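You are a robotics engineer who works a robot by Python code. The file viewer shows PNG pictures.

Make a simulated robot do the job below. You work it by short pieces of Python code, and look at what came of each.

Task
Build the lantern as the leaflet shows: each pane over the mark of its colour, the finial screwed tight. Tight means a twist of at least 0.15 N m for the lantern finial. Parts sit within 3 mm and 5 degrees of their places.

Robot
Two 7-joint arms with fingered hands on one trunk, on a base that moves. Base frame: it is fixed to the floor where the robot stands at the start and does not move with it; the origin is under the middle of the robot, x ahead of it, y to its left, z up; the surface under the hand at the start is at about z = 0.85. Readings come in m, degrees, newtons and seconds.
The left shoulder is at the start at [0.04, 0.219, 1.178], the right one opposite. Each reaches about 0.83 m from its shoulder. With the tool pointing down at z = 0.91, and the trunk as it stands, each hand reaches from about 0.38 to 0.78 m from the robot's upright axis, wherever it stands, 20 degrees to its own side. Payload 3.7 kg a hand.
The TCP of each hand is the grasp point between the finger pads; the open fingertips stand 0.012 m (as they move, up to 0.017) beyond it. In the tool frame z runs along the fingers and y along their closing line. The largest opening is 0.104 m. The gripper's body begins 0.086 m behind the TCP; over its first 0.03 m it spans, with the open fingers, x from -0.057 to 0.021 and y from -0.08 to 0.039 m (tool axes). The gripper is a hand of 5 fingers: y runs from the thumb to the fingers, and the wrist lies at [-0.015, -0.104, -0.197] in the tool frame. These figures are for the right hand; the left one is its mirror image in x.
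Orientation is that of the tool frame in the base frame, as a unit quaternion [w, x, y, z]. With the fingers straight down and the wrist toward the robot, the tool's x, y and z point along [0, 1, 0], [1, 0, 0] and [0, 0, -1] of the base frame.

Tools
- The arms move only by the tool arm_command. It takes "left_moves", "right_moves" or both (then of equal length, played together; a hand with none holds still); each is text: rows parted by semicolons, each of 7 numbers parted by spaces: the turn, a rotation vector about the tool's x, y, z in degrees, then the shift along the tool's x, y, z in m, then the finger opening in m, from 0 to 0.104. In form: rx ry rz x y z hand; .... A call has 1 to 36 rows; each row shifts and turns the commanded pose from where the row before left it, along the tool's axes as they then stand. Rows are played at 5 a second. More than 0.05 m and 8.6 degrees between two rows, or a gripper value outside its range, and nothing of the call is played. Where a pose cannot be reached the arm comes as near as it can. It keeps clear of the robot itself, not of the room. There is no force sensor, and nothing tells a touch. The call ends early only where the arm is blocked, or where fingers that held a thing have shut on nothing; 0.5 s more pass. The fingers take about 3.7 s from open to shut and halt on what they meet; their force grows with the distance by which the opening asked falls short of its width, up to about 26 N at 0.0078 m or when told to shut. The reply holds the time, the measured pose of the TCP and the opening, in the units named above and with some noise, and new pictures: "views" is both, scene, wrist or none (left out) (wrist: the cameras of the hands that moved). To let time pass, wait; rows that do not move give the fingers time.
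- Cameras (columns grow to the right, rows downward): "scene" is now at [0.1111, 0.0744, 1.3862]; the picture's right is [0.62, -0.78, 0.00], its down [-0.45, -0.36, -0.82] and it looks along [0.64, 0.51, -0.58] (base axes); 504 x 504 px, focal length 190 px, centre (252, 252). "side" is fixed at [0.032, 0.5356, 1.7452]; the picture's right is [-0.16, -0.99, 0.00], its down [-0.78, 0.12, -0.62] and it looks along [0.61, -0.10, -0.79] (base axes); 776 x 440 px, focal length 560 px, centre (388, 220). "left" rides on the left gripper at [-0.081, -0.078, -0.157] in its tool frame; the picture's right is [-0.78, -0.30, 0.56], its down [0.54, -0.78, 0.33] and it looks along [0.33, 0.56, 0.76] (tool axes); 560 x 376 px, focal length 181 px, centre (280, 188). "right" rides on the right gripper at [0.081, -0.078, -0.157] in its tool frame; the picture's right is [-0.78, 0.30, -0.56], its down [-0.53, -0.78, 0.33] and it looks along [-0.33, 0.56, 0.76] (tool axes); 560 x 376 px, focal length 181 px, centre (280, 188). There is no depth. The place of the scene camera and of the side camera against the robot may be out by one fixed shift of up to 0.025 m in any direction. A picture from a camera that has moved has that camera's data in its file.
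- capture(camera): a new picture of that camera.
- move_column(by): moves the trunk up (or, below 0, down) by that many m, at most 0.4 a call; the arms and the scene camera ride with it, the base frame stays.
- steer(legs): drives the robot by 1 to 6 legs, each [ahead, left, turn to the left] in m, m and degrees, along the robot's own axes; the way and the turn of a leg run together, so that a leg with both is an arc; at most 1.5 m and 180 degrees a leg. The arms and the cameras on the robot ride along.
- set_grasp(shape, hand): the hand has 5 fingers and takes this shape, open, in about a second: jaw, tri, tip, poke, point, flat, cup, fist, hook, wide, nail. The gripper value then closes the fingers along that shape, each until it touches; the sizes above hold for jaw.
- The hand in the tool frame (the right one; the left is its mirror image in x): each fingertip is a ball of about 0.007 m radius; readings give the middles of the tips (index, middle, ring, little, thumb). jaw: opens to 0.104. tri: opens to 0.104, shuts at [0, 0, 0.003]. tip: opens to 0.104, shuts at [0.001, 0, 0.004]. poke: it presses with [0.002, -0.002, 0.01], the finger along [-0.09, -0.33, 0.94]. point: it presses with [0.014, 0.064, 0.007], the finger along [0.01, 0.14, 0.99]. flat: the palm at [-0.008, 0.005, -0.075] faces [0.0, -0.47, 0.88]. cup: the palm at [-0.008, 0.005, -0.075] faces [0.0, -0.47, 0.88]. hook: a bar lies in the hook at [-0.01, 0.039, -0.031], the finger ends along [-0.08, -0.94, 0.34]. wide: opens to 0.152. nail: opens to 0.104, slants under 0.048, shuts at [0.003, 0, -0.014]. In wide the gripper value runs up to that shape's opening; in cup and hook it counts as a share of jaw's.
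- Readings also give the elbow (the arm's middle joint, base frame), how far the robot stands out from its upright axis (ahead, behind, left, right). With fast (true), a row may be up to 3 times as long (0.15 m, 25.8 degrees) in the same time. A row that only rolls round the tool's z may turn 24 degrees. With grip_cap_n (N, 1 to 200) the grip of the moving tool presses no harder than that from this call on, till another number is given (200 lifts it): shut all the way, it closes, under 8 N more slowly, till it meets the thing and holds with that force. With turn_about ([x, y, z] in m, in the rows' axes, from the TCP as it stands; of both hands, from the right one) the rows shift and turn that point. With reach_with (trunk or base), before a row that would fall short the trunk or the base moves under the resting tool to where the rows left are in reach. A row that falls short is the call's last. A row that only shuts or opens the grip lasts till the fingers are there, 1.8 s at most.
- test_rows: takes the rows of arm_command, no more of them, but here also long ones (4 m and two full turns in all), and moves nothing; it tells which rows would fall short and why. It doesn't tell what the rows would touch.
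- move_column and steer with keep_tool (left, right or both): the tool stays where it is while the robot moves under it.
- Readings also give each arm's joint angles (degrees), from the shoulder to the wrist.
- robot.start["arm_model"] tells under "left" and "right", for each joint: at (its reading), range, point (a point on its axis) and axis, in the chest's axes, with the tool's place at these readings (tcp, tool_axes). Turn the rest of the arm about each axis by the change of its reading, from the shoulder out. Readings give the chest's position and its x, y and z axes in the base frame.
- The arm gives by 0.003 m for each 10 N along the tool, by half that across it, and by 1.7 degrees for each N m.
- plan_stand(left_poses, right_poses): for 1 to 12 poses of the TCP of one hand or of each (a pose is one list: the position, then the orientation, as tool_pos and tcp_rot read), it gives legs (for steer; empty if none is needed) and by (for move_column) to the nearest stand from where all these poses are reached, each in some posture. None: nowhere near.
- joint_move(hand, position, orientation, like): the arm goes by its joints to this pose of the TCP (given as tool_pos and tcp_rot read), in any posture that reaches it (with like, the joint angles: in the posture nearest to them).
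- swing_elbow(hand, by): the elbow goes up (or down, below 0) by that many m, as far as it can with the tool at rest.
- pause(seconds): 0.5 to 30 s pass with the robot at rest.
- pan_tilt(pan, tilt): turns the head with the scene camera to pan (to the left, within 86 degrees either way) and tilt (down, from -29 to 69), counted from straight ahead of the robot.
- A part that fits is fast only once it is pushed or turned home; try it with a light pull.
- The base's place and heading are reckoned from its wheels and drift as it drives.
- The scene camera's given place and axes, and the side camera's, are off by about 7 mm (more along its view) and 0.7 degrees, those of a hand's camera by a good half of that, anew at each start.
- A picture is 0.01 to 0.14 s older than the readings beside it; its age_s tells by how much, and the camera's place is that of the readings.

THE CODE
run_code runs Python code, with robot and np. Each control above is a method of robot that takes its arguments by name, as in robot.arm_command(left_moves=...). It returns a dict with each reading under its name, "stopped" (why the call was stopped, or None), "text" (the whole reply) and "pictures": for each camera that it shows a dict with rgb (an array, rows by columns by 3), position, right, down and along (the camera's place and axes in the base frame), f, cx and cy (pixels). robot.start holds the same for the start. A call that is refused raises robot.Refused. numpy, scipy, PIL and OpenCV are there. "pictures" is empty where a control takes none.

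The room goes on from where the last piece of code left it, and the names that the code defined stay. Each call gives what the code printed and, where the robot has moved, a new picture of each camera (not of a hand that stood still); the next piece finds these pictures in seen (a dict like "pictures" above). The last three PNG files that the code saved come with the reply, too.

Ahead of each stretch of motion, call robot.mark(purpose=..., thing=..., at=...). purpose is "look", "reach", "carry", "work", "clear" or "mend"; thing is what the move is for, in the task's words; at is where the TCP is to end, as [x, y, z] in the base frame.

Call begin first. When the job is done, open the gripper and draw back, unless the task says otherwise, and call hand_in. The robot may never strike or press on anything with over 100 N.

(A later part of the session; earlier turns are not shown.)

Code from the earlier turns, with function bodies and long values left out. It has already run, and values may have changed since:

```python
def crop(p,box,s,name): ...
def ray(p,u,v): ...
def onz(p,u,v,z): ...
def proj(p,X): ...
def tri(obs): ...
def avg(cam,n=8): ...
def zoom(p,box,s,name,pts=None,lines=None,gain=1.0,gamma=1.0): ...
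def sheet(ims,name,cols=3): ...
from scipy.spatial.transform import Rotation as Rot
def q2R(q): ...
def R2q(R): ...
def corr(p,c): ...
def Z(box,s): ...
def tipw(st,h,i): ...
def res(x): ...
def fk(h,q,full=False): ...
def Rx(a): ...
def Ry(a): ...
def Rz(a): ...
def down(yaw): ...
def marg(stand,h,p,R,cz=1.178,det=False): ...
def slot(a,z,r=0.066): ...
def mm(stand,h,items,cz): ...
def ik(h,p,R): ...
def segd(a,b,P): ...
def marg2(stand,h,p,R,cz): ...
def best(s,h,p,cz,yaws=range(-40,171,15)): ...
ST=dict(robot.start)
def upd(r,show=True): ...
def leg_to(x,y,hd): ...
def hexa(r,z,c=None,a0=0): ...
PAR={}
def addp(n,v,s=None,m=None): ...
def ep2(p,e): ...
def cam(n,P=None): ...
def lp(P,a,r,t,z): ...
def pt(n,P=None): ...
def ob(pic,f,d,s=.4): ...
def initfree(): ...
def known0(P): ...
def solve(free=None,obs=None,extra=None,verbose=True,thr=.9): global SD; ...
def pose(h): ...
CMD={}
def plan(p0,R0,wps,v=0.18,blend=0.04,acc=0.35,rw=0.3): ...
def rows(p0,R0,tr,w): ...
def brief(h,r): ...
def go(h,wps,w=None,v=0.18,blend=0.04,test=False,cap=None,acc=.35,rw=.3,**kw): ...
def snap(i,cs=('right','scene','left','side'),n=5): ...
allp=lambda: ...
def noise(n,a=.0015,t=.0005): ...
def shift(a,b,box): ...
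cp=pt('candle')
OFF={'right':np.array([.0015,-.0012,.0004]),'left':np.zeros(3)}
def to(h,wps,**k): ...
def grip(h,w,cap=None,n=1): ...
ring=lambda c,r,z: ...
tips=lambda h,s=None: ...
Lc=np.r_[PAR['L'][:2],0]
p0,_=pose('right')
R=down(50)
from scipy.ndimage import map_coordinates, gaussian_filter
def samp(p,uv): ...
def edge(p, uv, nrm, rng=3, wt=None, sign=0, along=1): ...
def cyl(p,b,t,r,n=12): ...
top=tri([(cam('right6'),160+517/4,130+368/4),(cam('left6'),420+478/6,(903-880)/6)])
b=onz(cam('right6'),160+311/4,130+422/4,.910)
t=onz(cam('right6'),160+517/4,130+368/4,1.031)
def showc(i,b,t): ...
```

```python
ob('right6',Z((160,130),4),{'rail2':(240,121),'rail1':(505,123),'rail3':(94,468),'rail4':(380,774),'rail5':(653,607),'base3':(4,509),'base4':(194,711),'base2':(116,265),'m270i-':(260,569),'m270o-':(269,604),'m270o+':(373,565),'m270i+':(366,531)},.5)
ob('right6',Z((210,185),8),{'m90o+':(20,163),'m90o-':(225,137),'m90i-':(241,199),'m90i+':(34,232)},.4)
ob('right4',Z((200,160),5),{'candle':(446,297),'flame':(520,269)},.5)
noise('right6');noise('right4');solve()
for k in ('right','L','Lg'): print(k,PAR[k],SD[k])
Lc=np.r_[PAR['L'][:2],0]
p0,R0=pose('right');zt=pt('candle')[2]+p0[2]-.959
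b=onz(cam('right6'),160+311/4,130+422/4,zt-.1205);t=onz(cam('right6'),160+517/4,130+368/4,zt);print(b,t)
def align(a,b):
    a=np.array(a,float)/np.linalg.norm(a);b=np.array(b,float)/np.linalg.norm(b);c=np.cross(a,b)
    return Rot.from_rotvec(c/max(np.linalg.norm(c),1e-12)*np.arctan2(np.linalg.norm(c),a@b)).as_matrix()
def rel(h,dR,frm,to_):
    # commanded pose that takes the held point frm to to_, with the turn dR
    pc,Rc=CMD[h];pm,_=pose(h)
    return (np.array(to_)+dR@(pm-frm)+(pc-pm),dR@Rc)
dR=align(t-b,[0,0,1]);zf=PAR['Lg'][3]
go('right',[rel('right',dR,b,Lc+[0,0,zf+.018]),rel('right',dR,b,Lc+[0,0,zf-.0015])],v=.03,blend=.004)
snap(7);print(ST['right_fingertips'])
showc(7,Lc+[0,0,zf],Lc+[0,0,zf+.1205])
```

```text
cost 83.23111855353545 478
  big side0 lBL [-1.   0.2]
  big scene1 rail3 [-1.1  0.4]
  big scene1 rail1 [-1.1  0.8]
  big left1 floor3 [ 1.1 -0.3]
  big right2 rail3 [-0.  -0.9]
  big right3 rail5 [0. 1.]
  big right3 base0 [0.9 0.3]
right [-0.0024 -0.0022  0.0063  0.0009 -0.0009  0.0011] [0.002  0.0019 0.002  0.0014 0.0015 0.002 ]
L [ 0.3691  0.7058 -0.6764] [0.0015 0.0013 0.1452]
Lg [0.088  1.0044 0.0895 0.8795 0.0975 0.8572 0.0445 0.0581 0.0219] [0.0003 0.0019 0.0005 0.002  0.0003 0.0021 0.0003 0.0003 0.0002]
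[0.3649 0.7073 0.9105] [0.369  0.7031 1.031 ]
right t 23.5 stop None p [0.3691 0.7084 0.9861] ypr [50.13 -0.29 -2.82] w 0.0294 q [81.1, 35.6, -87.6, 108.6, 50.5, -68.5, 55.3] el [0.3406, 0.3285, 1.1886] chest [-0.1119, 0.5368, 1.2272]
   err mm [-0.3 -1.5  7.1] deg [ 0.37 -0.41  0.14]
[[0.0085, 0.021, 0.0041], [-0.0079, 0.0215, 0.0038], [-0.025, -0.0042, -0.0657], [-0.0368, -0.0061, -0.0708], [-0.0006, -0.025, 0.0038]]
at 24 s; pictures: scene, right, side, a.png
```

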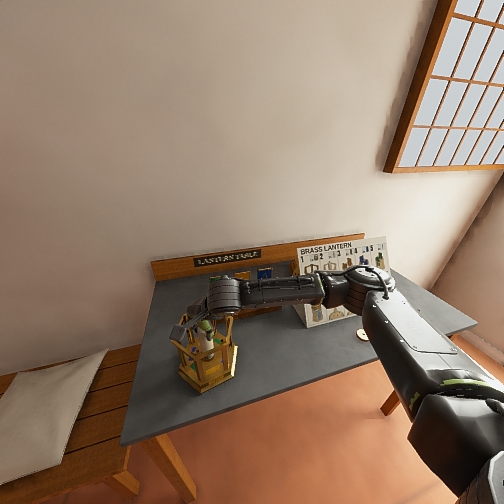

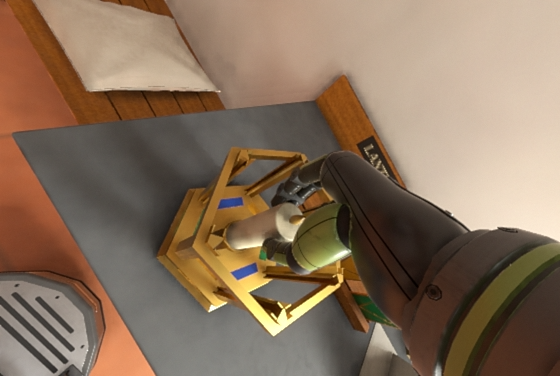

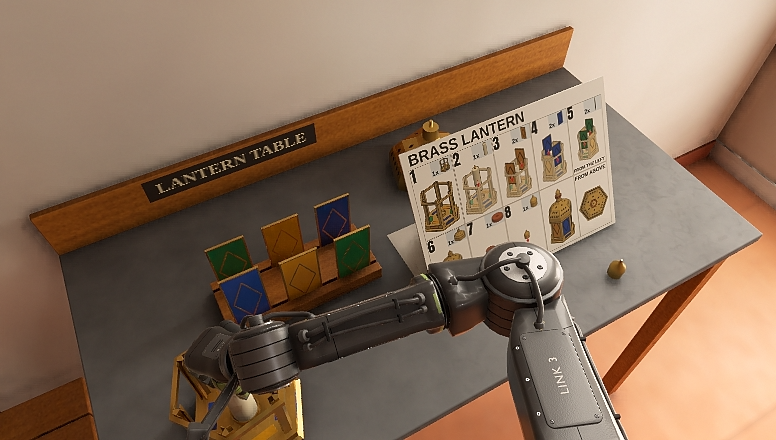

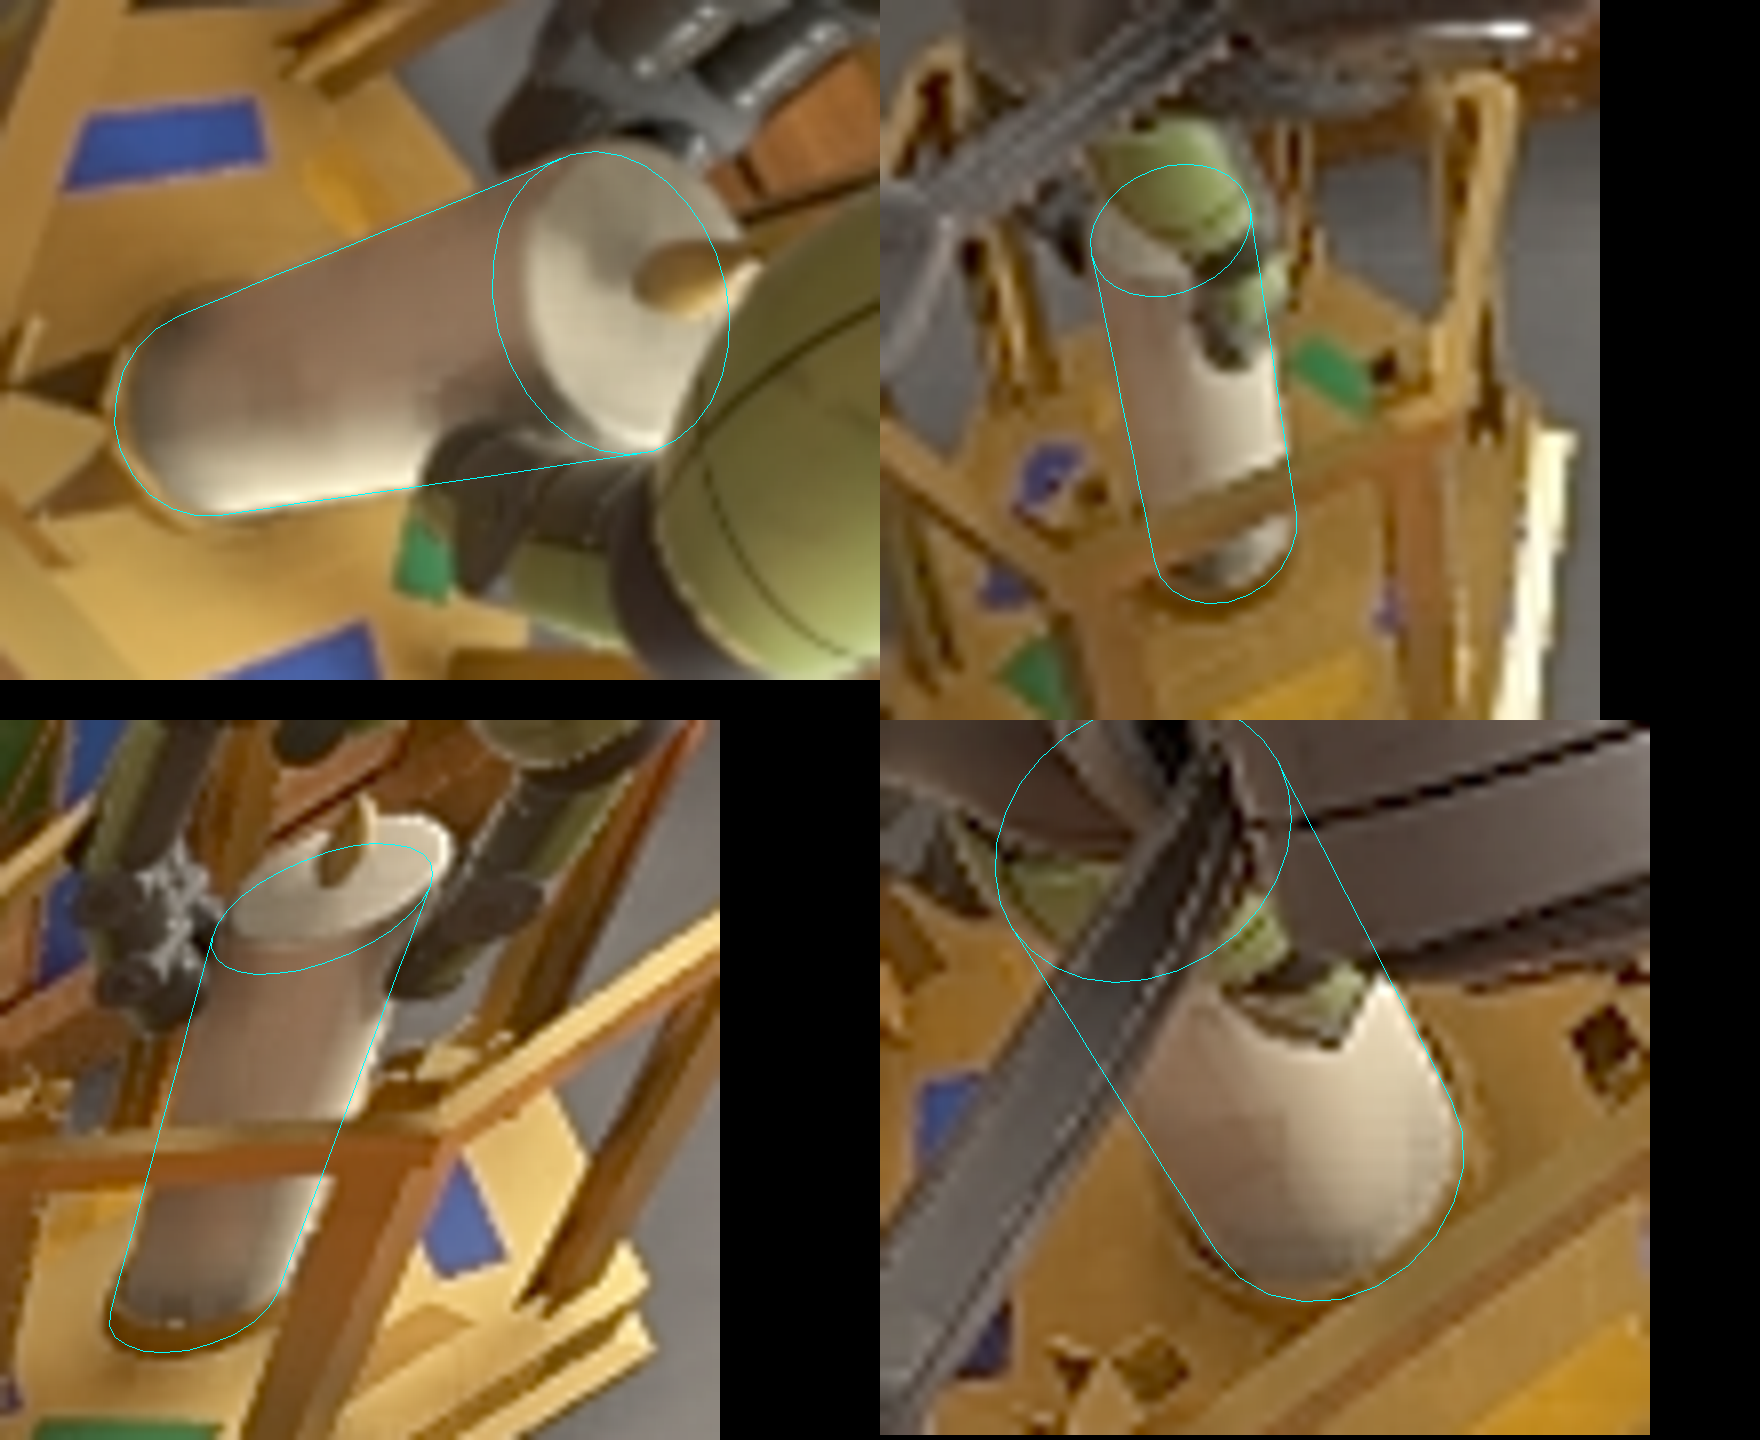

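```python
print(tri([(cam('right7'),210+641/8,185+291/8),(cam('left7'),450+340/8,(880-720)/8)]))
def rings(n,box,s): return zoom(cam(n),box,s,None,gamma=.7)
sheet([rings('left1',(455,52,497,88),16),rings('right3',(138,66,180,102),16),rings('right2',(157,146,199,182),16),rings('side0',(224,391,266,427),16),rings('left7',(455,52,497,88),16),rings('side7',(224,391,266,427),16)],'a.png',2)
def rings(n,box,s): return zoom(cam(n),box,s,None,gamma=.7,lines=[ring(Lc,.0235,.887),ring(Lc,.021,.8795)])
sheet([rings('left1',(455,52,497,88),16),rings('right3',(138,66,180,102),16),rings('right2',(157,146,199,182),16),rings('side0',(224,391,266,427),16)],'b.png',2)
```

```text
(array([0.3638, 0.7058, 1.0105]), [array([-0.1,  0.1]), array([-0.1, -0.1])])
at 24 s; pictures: a.png, b.png
```

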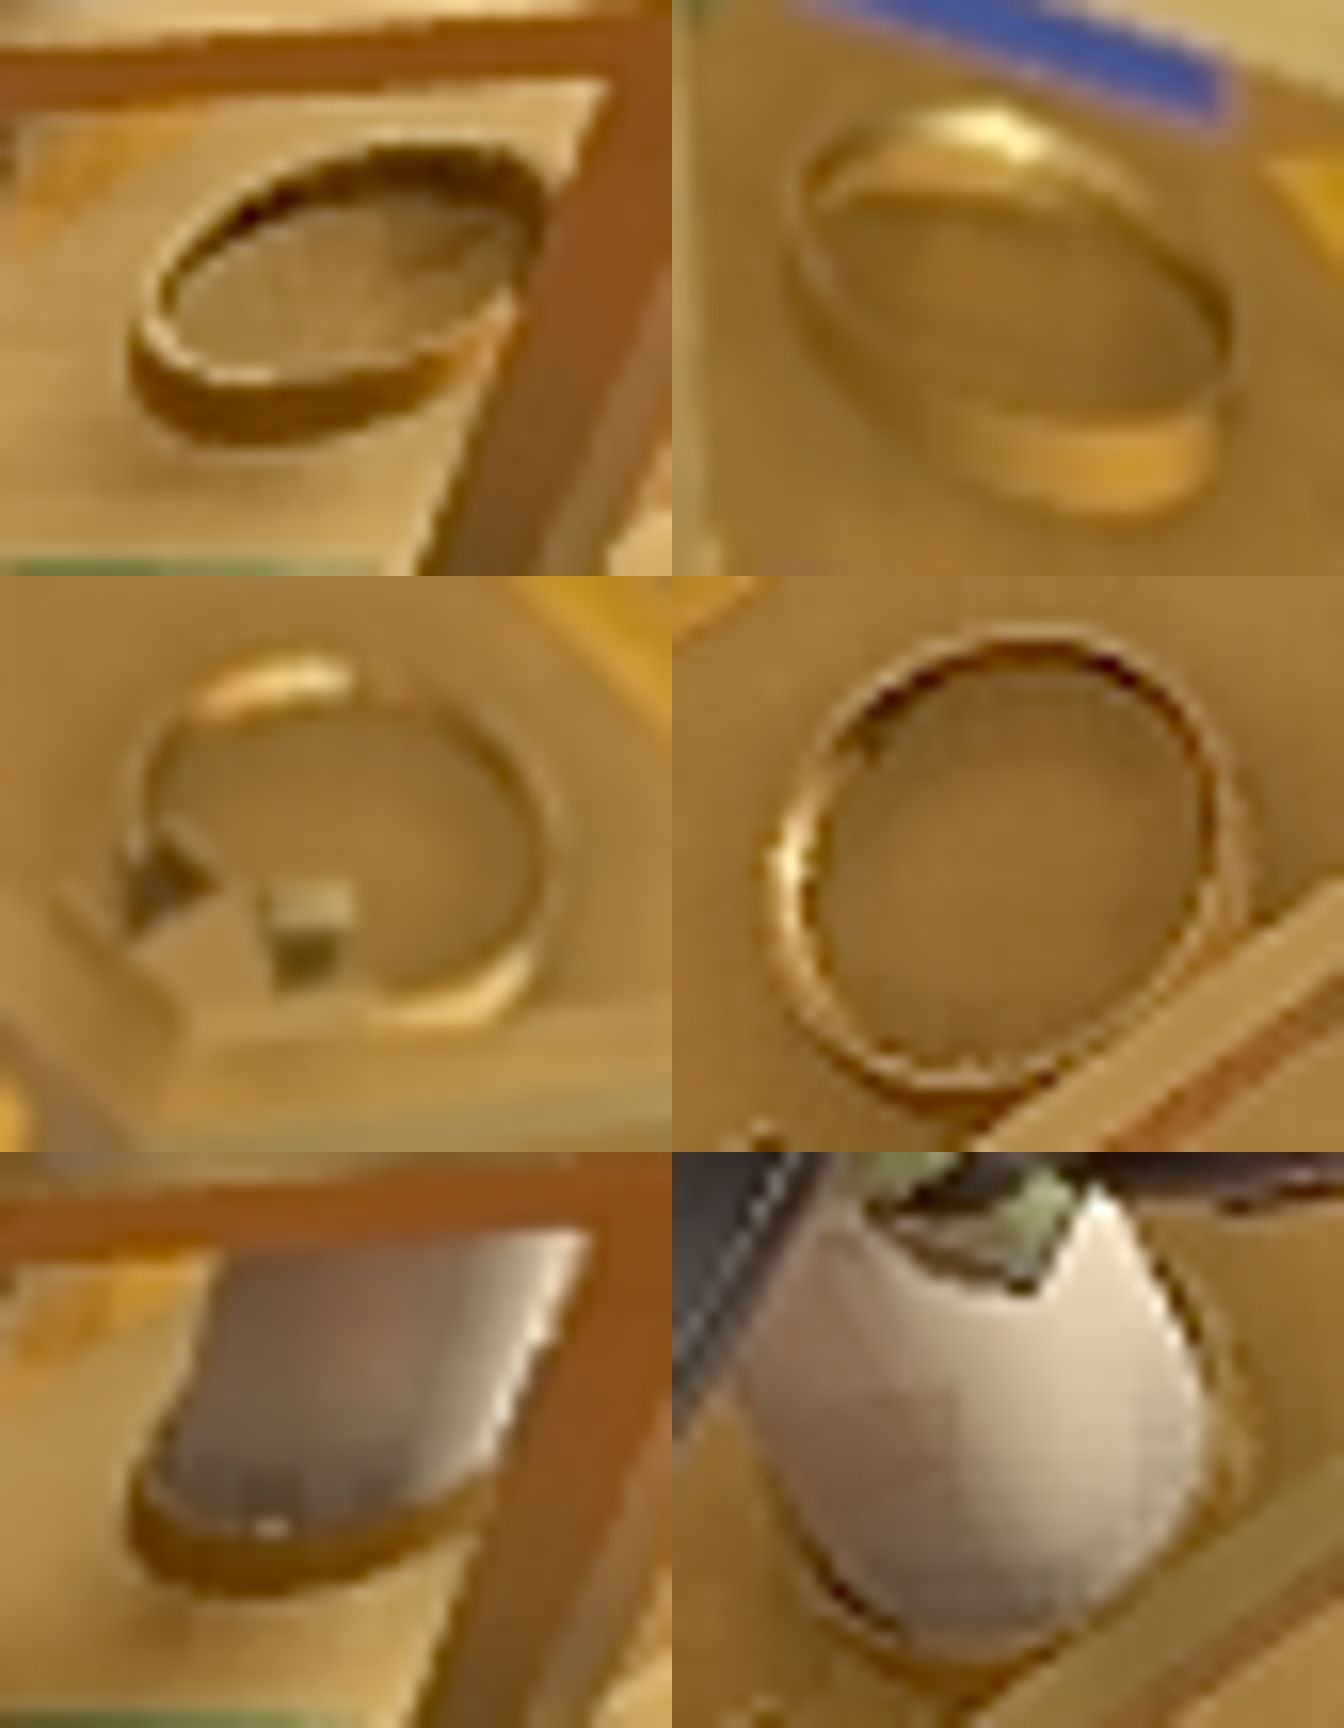

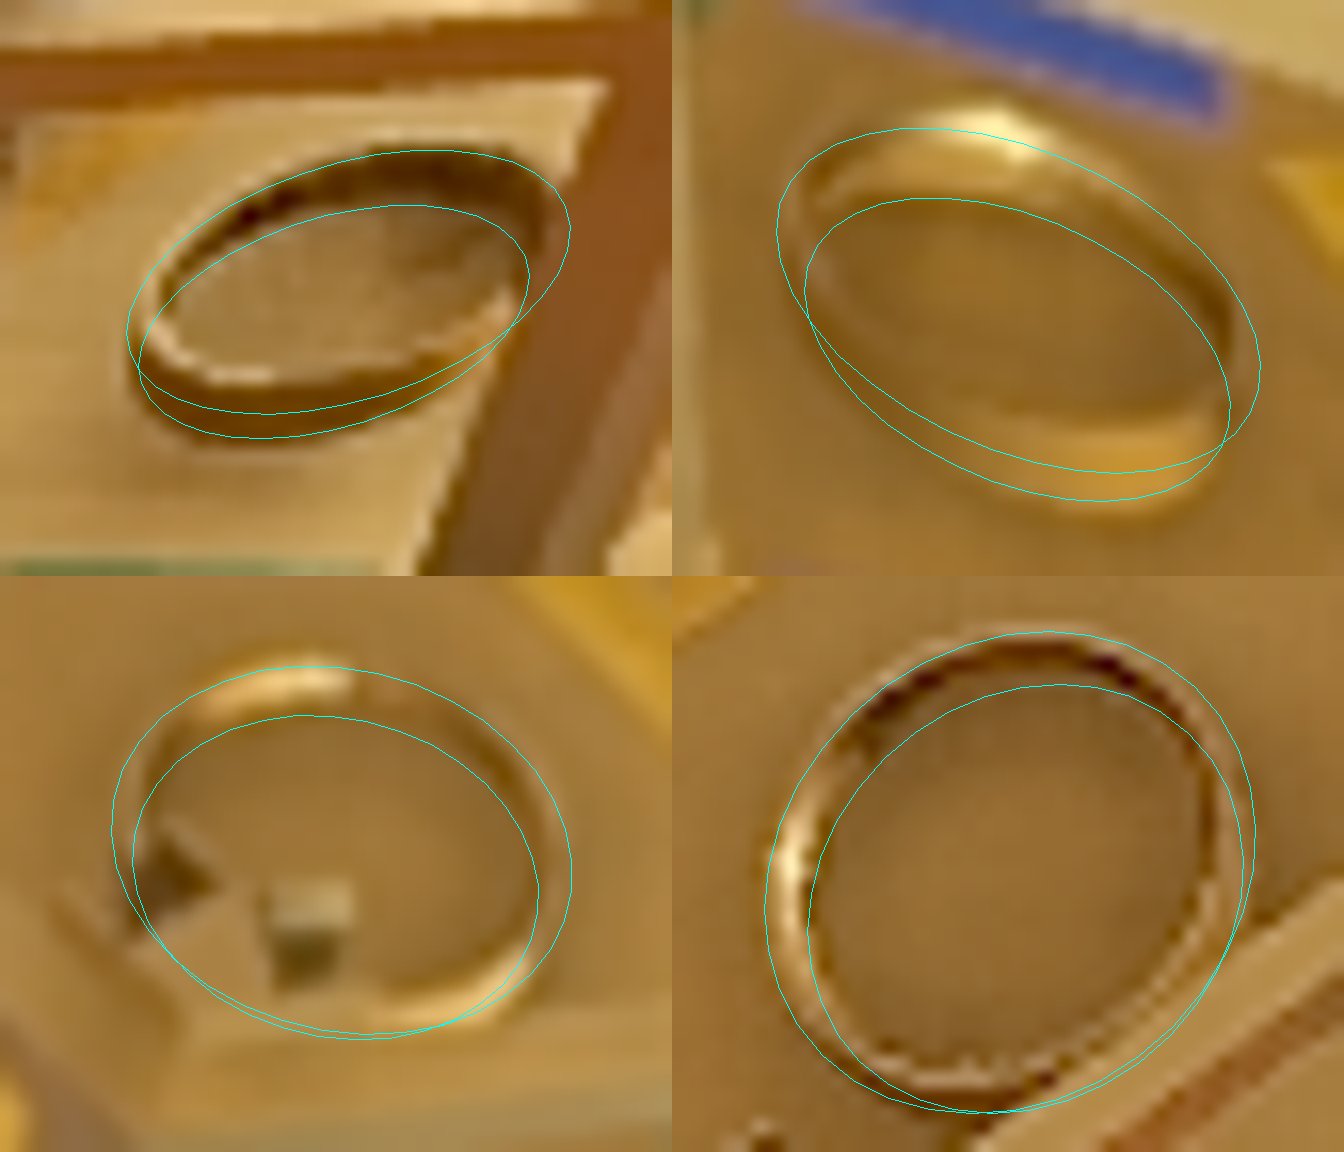

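```python
cp=pt('candle')
def cv(n,s=14,hw=20):
    p=cam(n);c=proj(p,[cp[0],cp[1],.86]).round().astype(int)
    return zoom(p,(c[0]-hw,c[1]-hw,c[0]+hw,c[1]+hw),s,None,lines=cyl(p,np.r_[cp[:2],.856],cp,.0185)+[cyl(p,np.r_[cp[:2],.851],cp,.0185)[1]])
sheet([cv(n) for n in ('right1','right3','right4','left0','scene0','side0')],'a.png',3)
def tv(n,s=12,hw=28):
    p=cam(n);c=proj(p,Lc+[0,0,1.003]).round().astype(int)
    return zoom(p,(c[0]-hw,c[1]-hw,c[0]+hw,c[1]+hw),s,None,lines=[ring(Lc,.0185,1.005)])
sheet([tv(n) for n in ('right7','left7','scene7')],'b.png',3)
print(cp)
```

```text
[0.4588 0.4022 0.9758]
at 24 s; pictures: a.png
```

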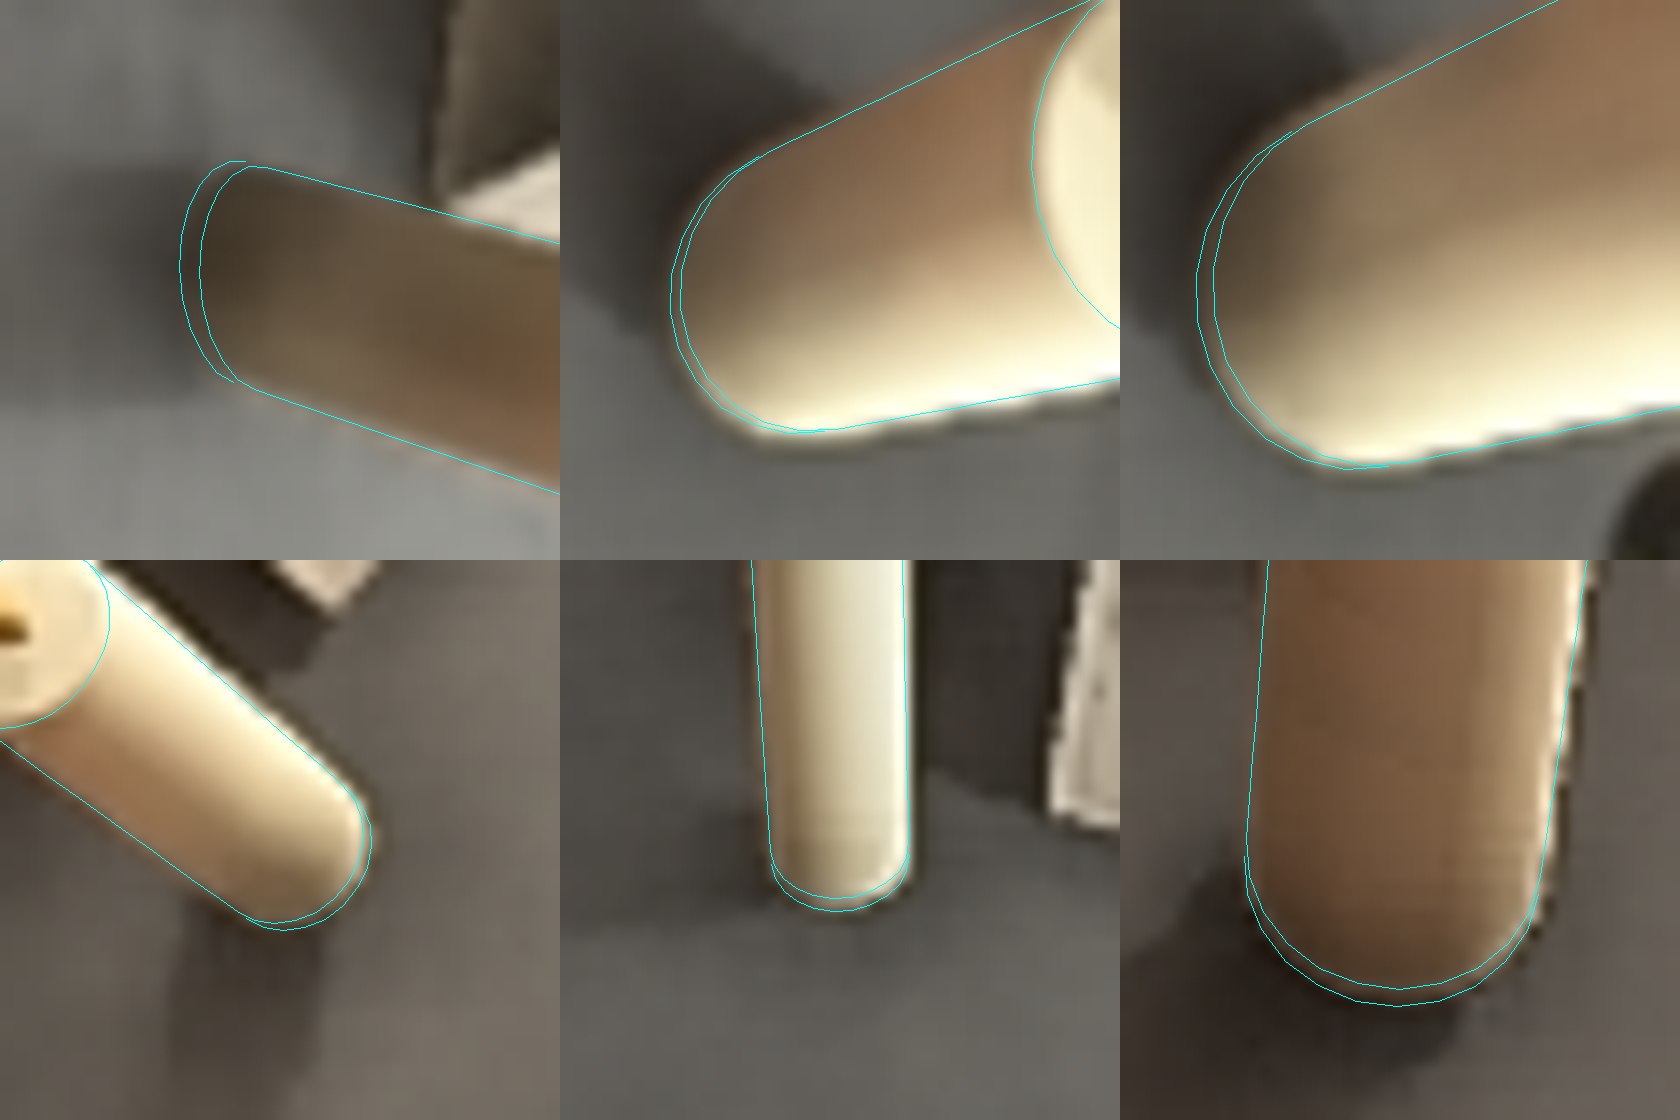

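```python
robot.mark(purpose='work',thing='candle',at=[float(Lc[0]),float(Lc[1]),0.981])
def nudge(h,d,**k):
    p,R=CMD[h];return go(h,[(p+np.array(d),R)],**k)
nudge('right',[0,0,-.006],v=.008,cap=26)
snap(8);print(ST['right_fingertips'])
def tv(n,z,s=11,hw=28):
    p=cam(n);c=proj(p,Lc+[0,0,1.003]).round().astype(int)
    return zoom(p,(c[0]-hw,c[1]-hw,c[0]+hw,c[1]+hw),s,None,lines=[ring(Lc,.0187,z)])
sheet([tv(n,1.005) for n in ('right7','left7','scene7','right8','left8','scene8')],'b.png',3)
```

```text
right t 24.5 stop None p [0.3691 0.7104 0.9837] ypr [50.03 -0.44 -2.89] w 0.0274 q [80.8, 35.4, -87.6, 108.3, 50.2, -68.3, 55.3] el [0.337, 0.3312, 1.1882] chest [-0.1126, 0.5356, 1.2283]
   err mm [-0.3  0.5 10.7] deg [ 0.44 -0.56  0.03]
[[0.0093, 0.0191, 0.0034], [-0.0092, 0.0198, 0.0029], [-0.025, -0.0042, -0.0657], [-0.0368, -0.0061, -0.0708], [-0.0003, -0.024, 0.002]]
at 25 s; pictures: scene, side, b.png
```

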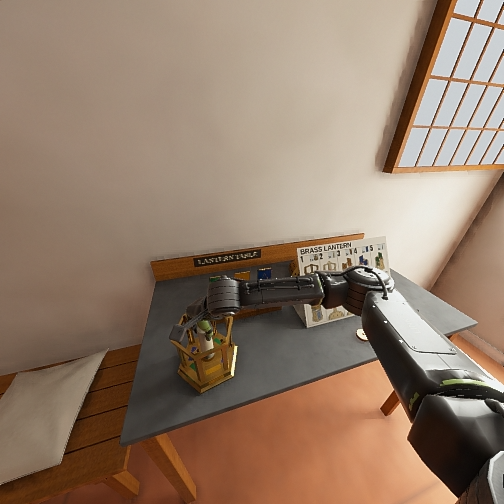

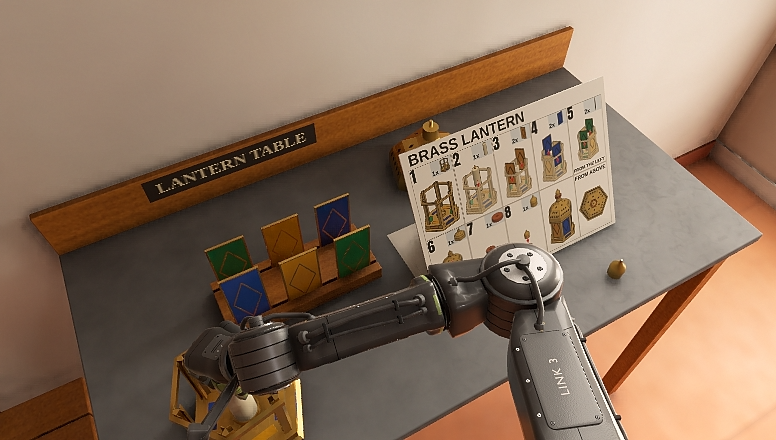

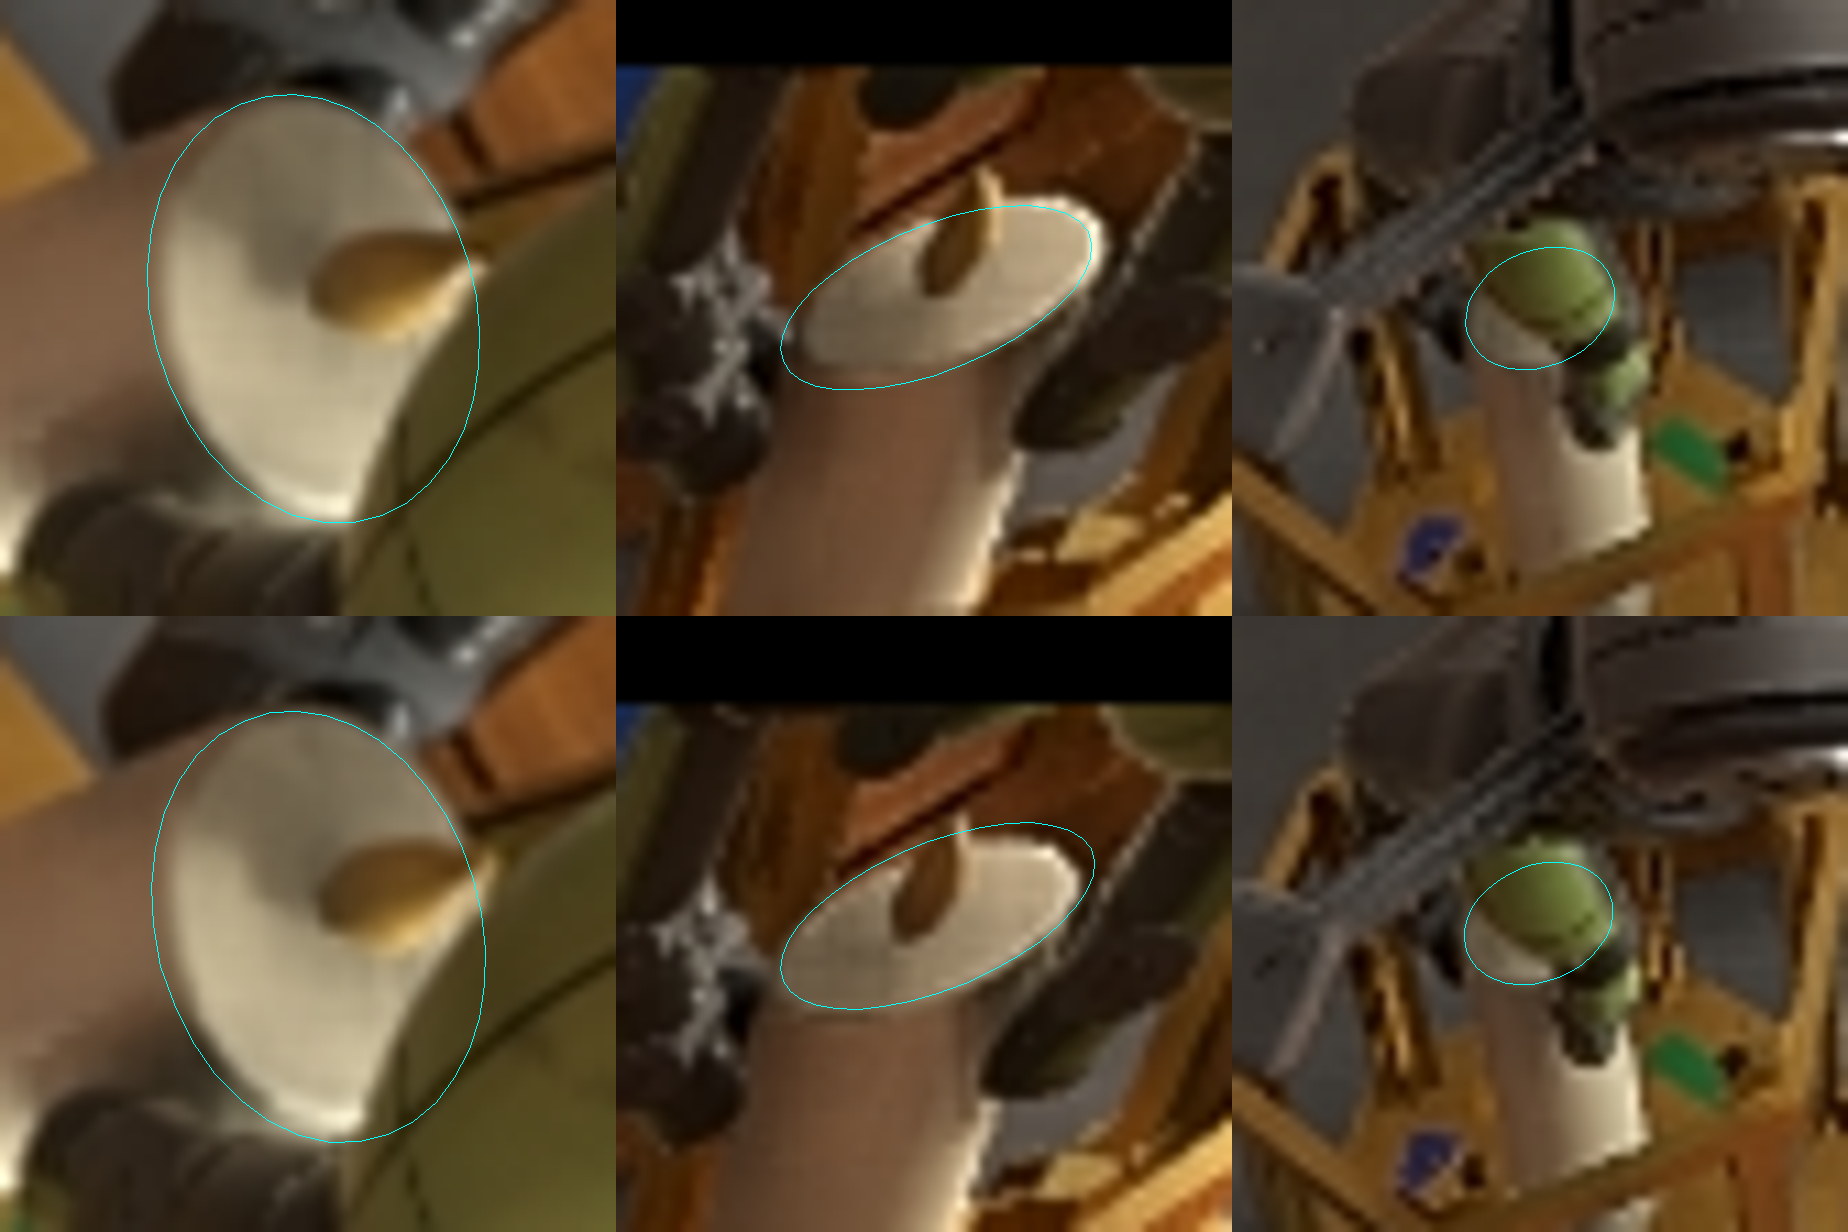

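```python
nudge('right',[0,-.001,-.0045],v=.008)
snap(9);print(ST['right_fingertips'])
sheet([tv(n,1.005) for n in ('right8','left8','scene8','right9','left9','scene9')],'b.png',3)
for i in (7,8,9):
    print(i,shift('left7','left%d'%i,(478,8,506,30)),shift('left7','left%d'%i,(430,70,540,112)),shift('right7','right%d'%i,(270,205,298,235)))
```

```text
right t 25.4 stop None p [0.3699 0.7086 0.9837] ypr [50.14 -0.76 -2.77] w 0.0278 q [80.5, 35.6, -87.5, 108.4, 49.8, -68.1, 55.4] el [0.3367, 0.3306, 1.1845] chest [-0.1134, 0.536, 1.2286]
   err mm [ 0.5 -0.3 15.2] deg [ 0.76 -0.67  0.15]
[[0.0088, 0.0175, 0.0021], [-0.0092, 0.0198, 0.0029], [-0.025, -0.0042, -0.0657], [-0.0368, -0.0061, -0.0708], [-0.0003, -0.024, 0.002]]
7 (array([ 0., -0.], dtype=float32), 1.0) (array([-0.,  0.], dtype=float32), 1.0) (array([ 0., -0.], dtype=float32), 1.0)
8 (array([-1.6141,  0.5422], dtype=float32), 0.979) (array([-0.4625,  0.0267], dtype=float32), 0.995) (array([ 0.711 , -0.3454], dtype=float32), 0.986)
9 (array([-1.3414,  0.4425], dtype=float32), 0.966) (array([-0.5721, -0.06  ], dtype=float32), 0.996) (array([ 1.1017, -0.3373], dtype=float32), 0.982)
at 25 s; pictures: scene, side, b.png
```

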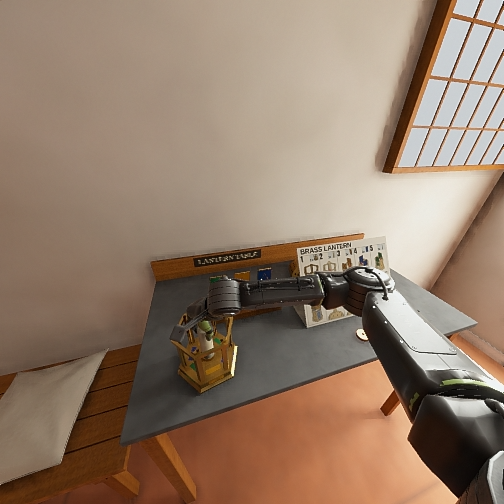

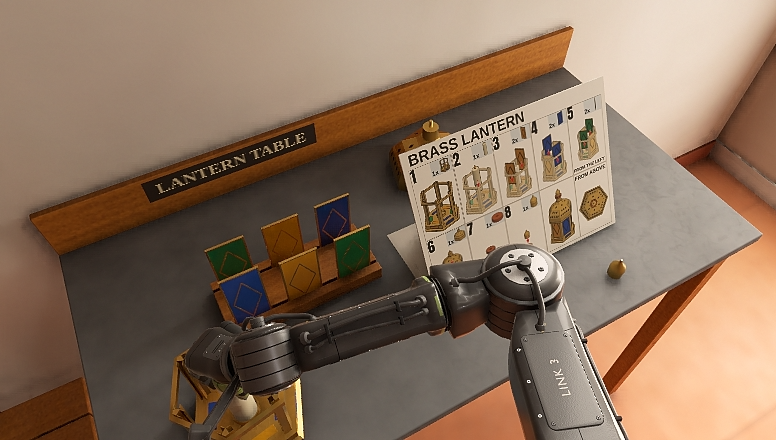

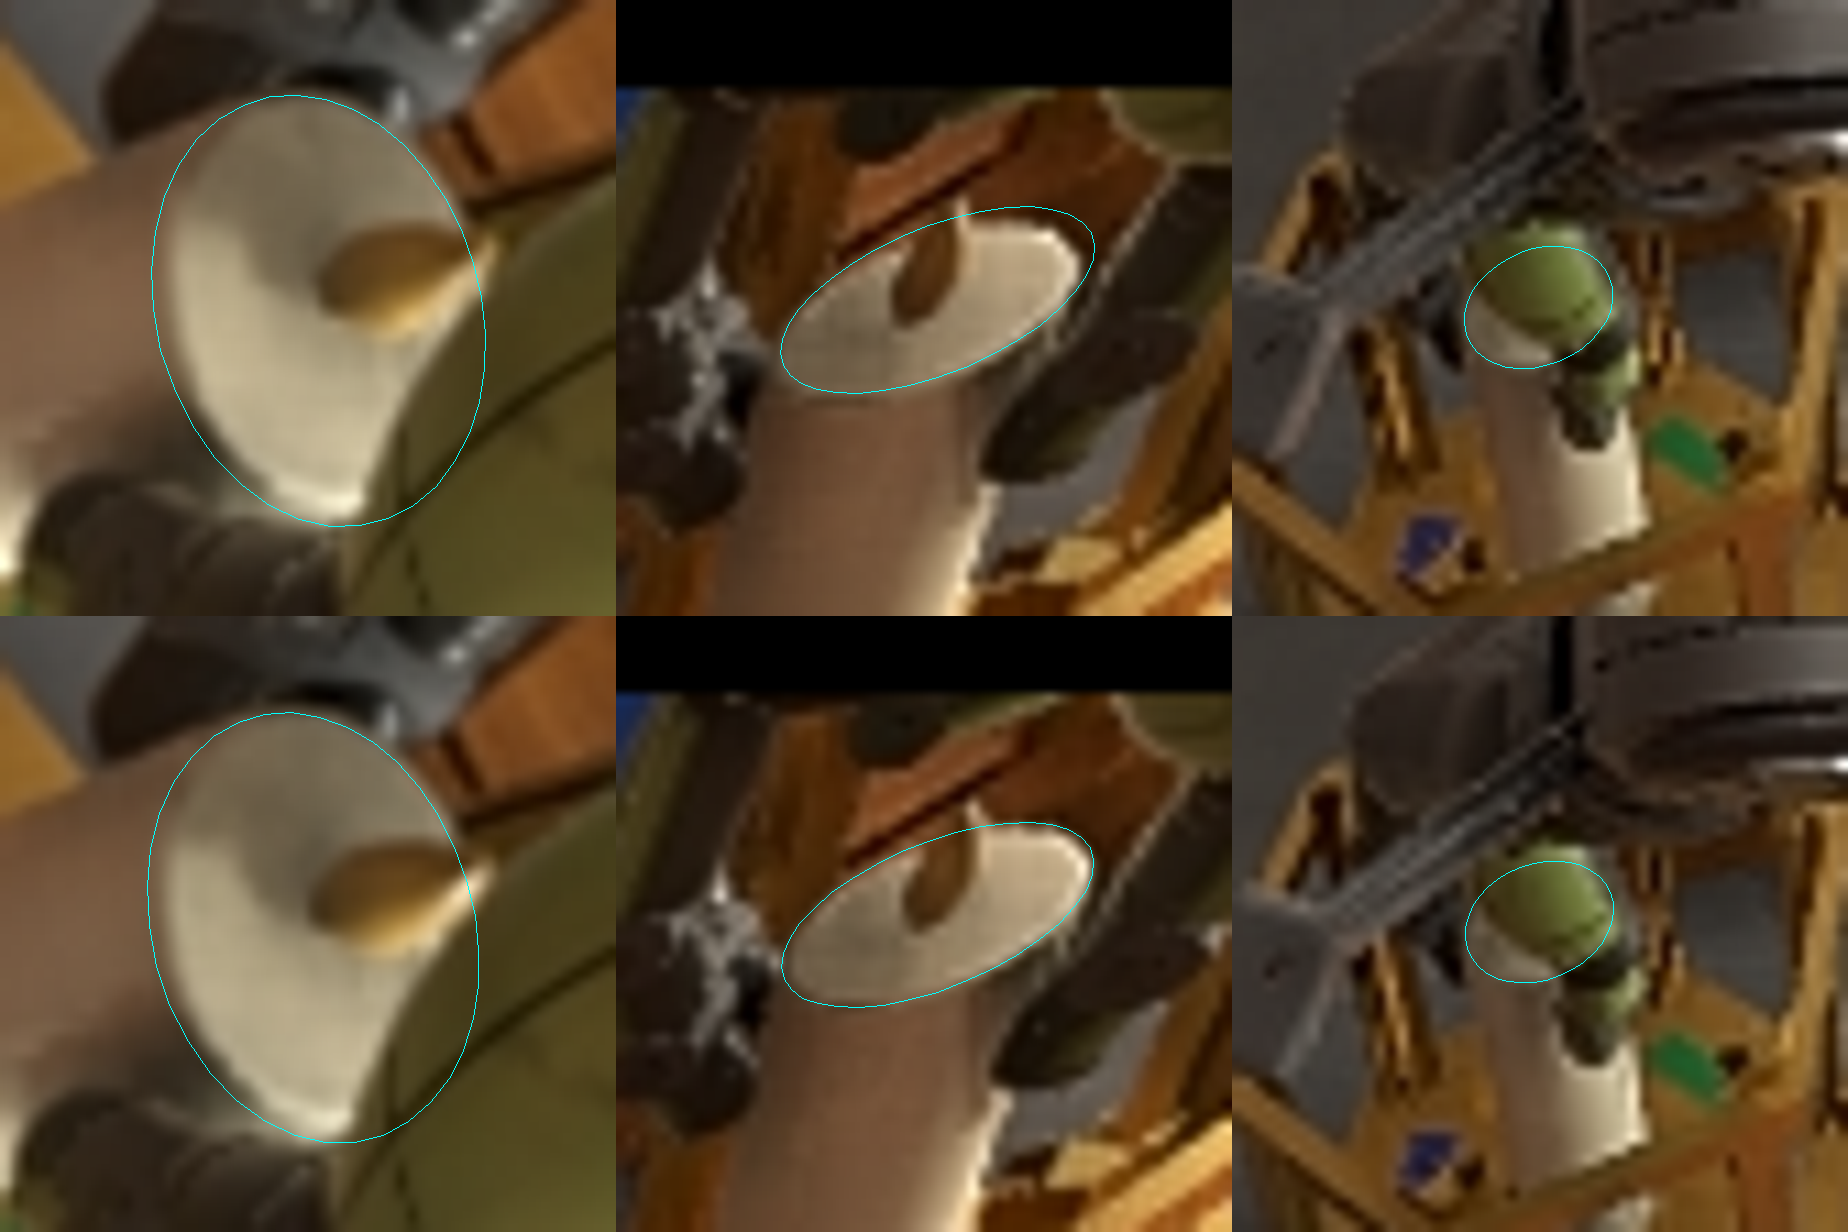

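```python
nudge('right',[0,0,.0165],v=.02,cap=6)
snap(10);print(ST['right_fingertips'])
sheet([tv(n,1.005) for n in ('right9','left9','scene9','right10','left10','scene10')],'b.png',3)
for i in (9,10):
    print(i,shift('left7','left%d'%i,(478,8,506,30)),shift('left7','left%d'%i,(430,70,540,112)),shift('right7','right%d'%i,(270,205,298,235)),shift('side0','side%d'%i,(265,402,310,440)))
```

```text
right t 26.7 stop None p [0.3704 0.7069 0.9863] ypr [50.12  0.11 -2.72] w 0.0293 q [81.0, 35.8, -87.2, 108.8, 51.0, -69.0, 55.0] el [0.3384, 0.3295, 1.1915] chest [-0.1109, 0.5379, 1.2286]
   err mm [ 1.  -2.   1.3] deg [ 0.13 -0.07  0.13]
[[0.0091, 0.0184, 0.0042], [-0.008, 0.0209, 0.0044], [-0.025, -0.0042, -0.0657], [-0.0368, -0.0061, -0.0708], [-0.0002, -0.0248, 0.0026]]
9 (array([-1.3414,  0.4425], dtype=float32), 0.966) (array([-0.5721, -0.06  ], dtype=float32), 0.996) (array([ 1.1017, -0.3373], dtype=float32), 0.982) (array([-0.0614, -0.2121], dtype=float32), 0.983)
10 (array([ 1.8828, -1.0486], dtype=float32), 0.974) (array([0.4155, 0.0391], dtype=float32), 0.989) (array([-0.2461,  0.6283], dtype=float32), 0.99) (array([-0.0741, -0.2626], dtype=float32), 0.982)
at 27 s; pictures: scene, left, side, b.png
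```

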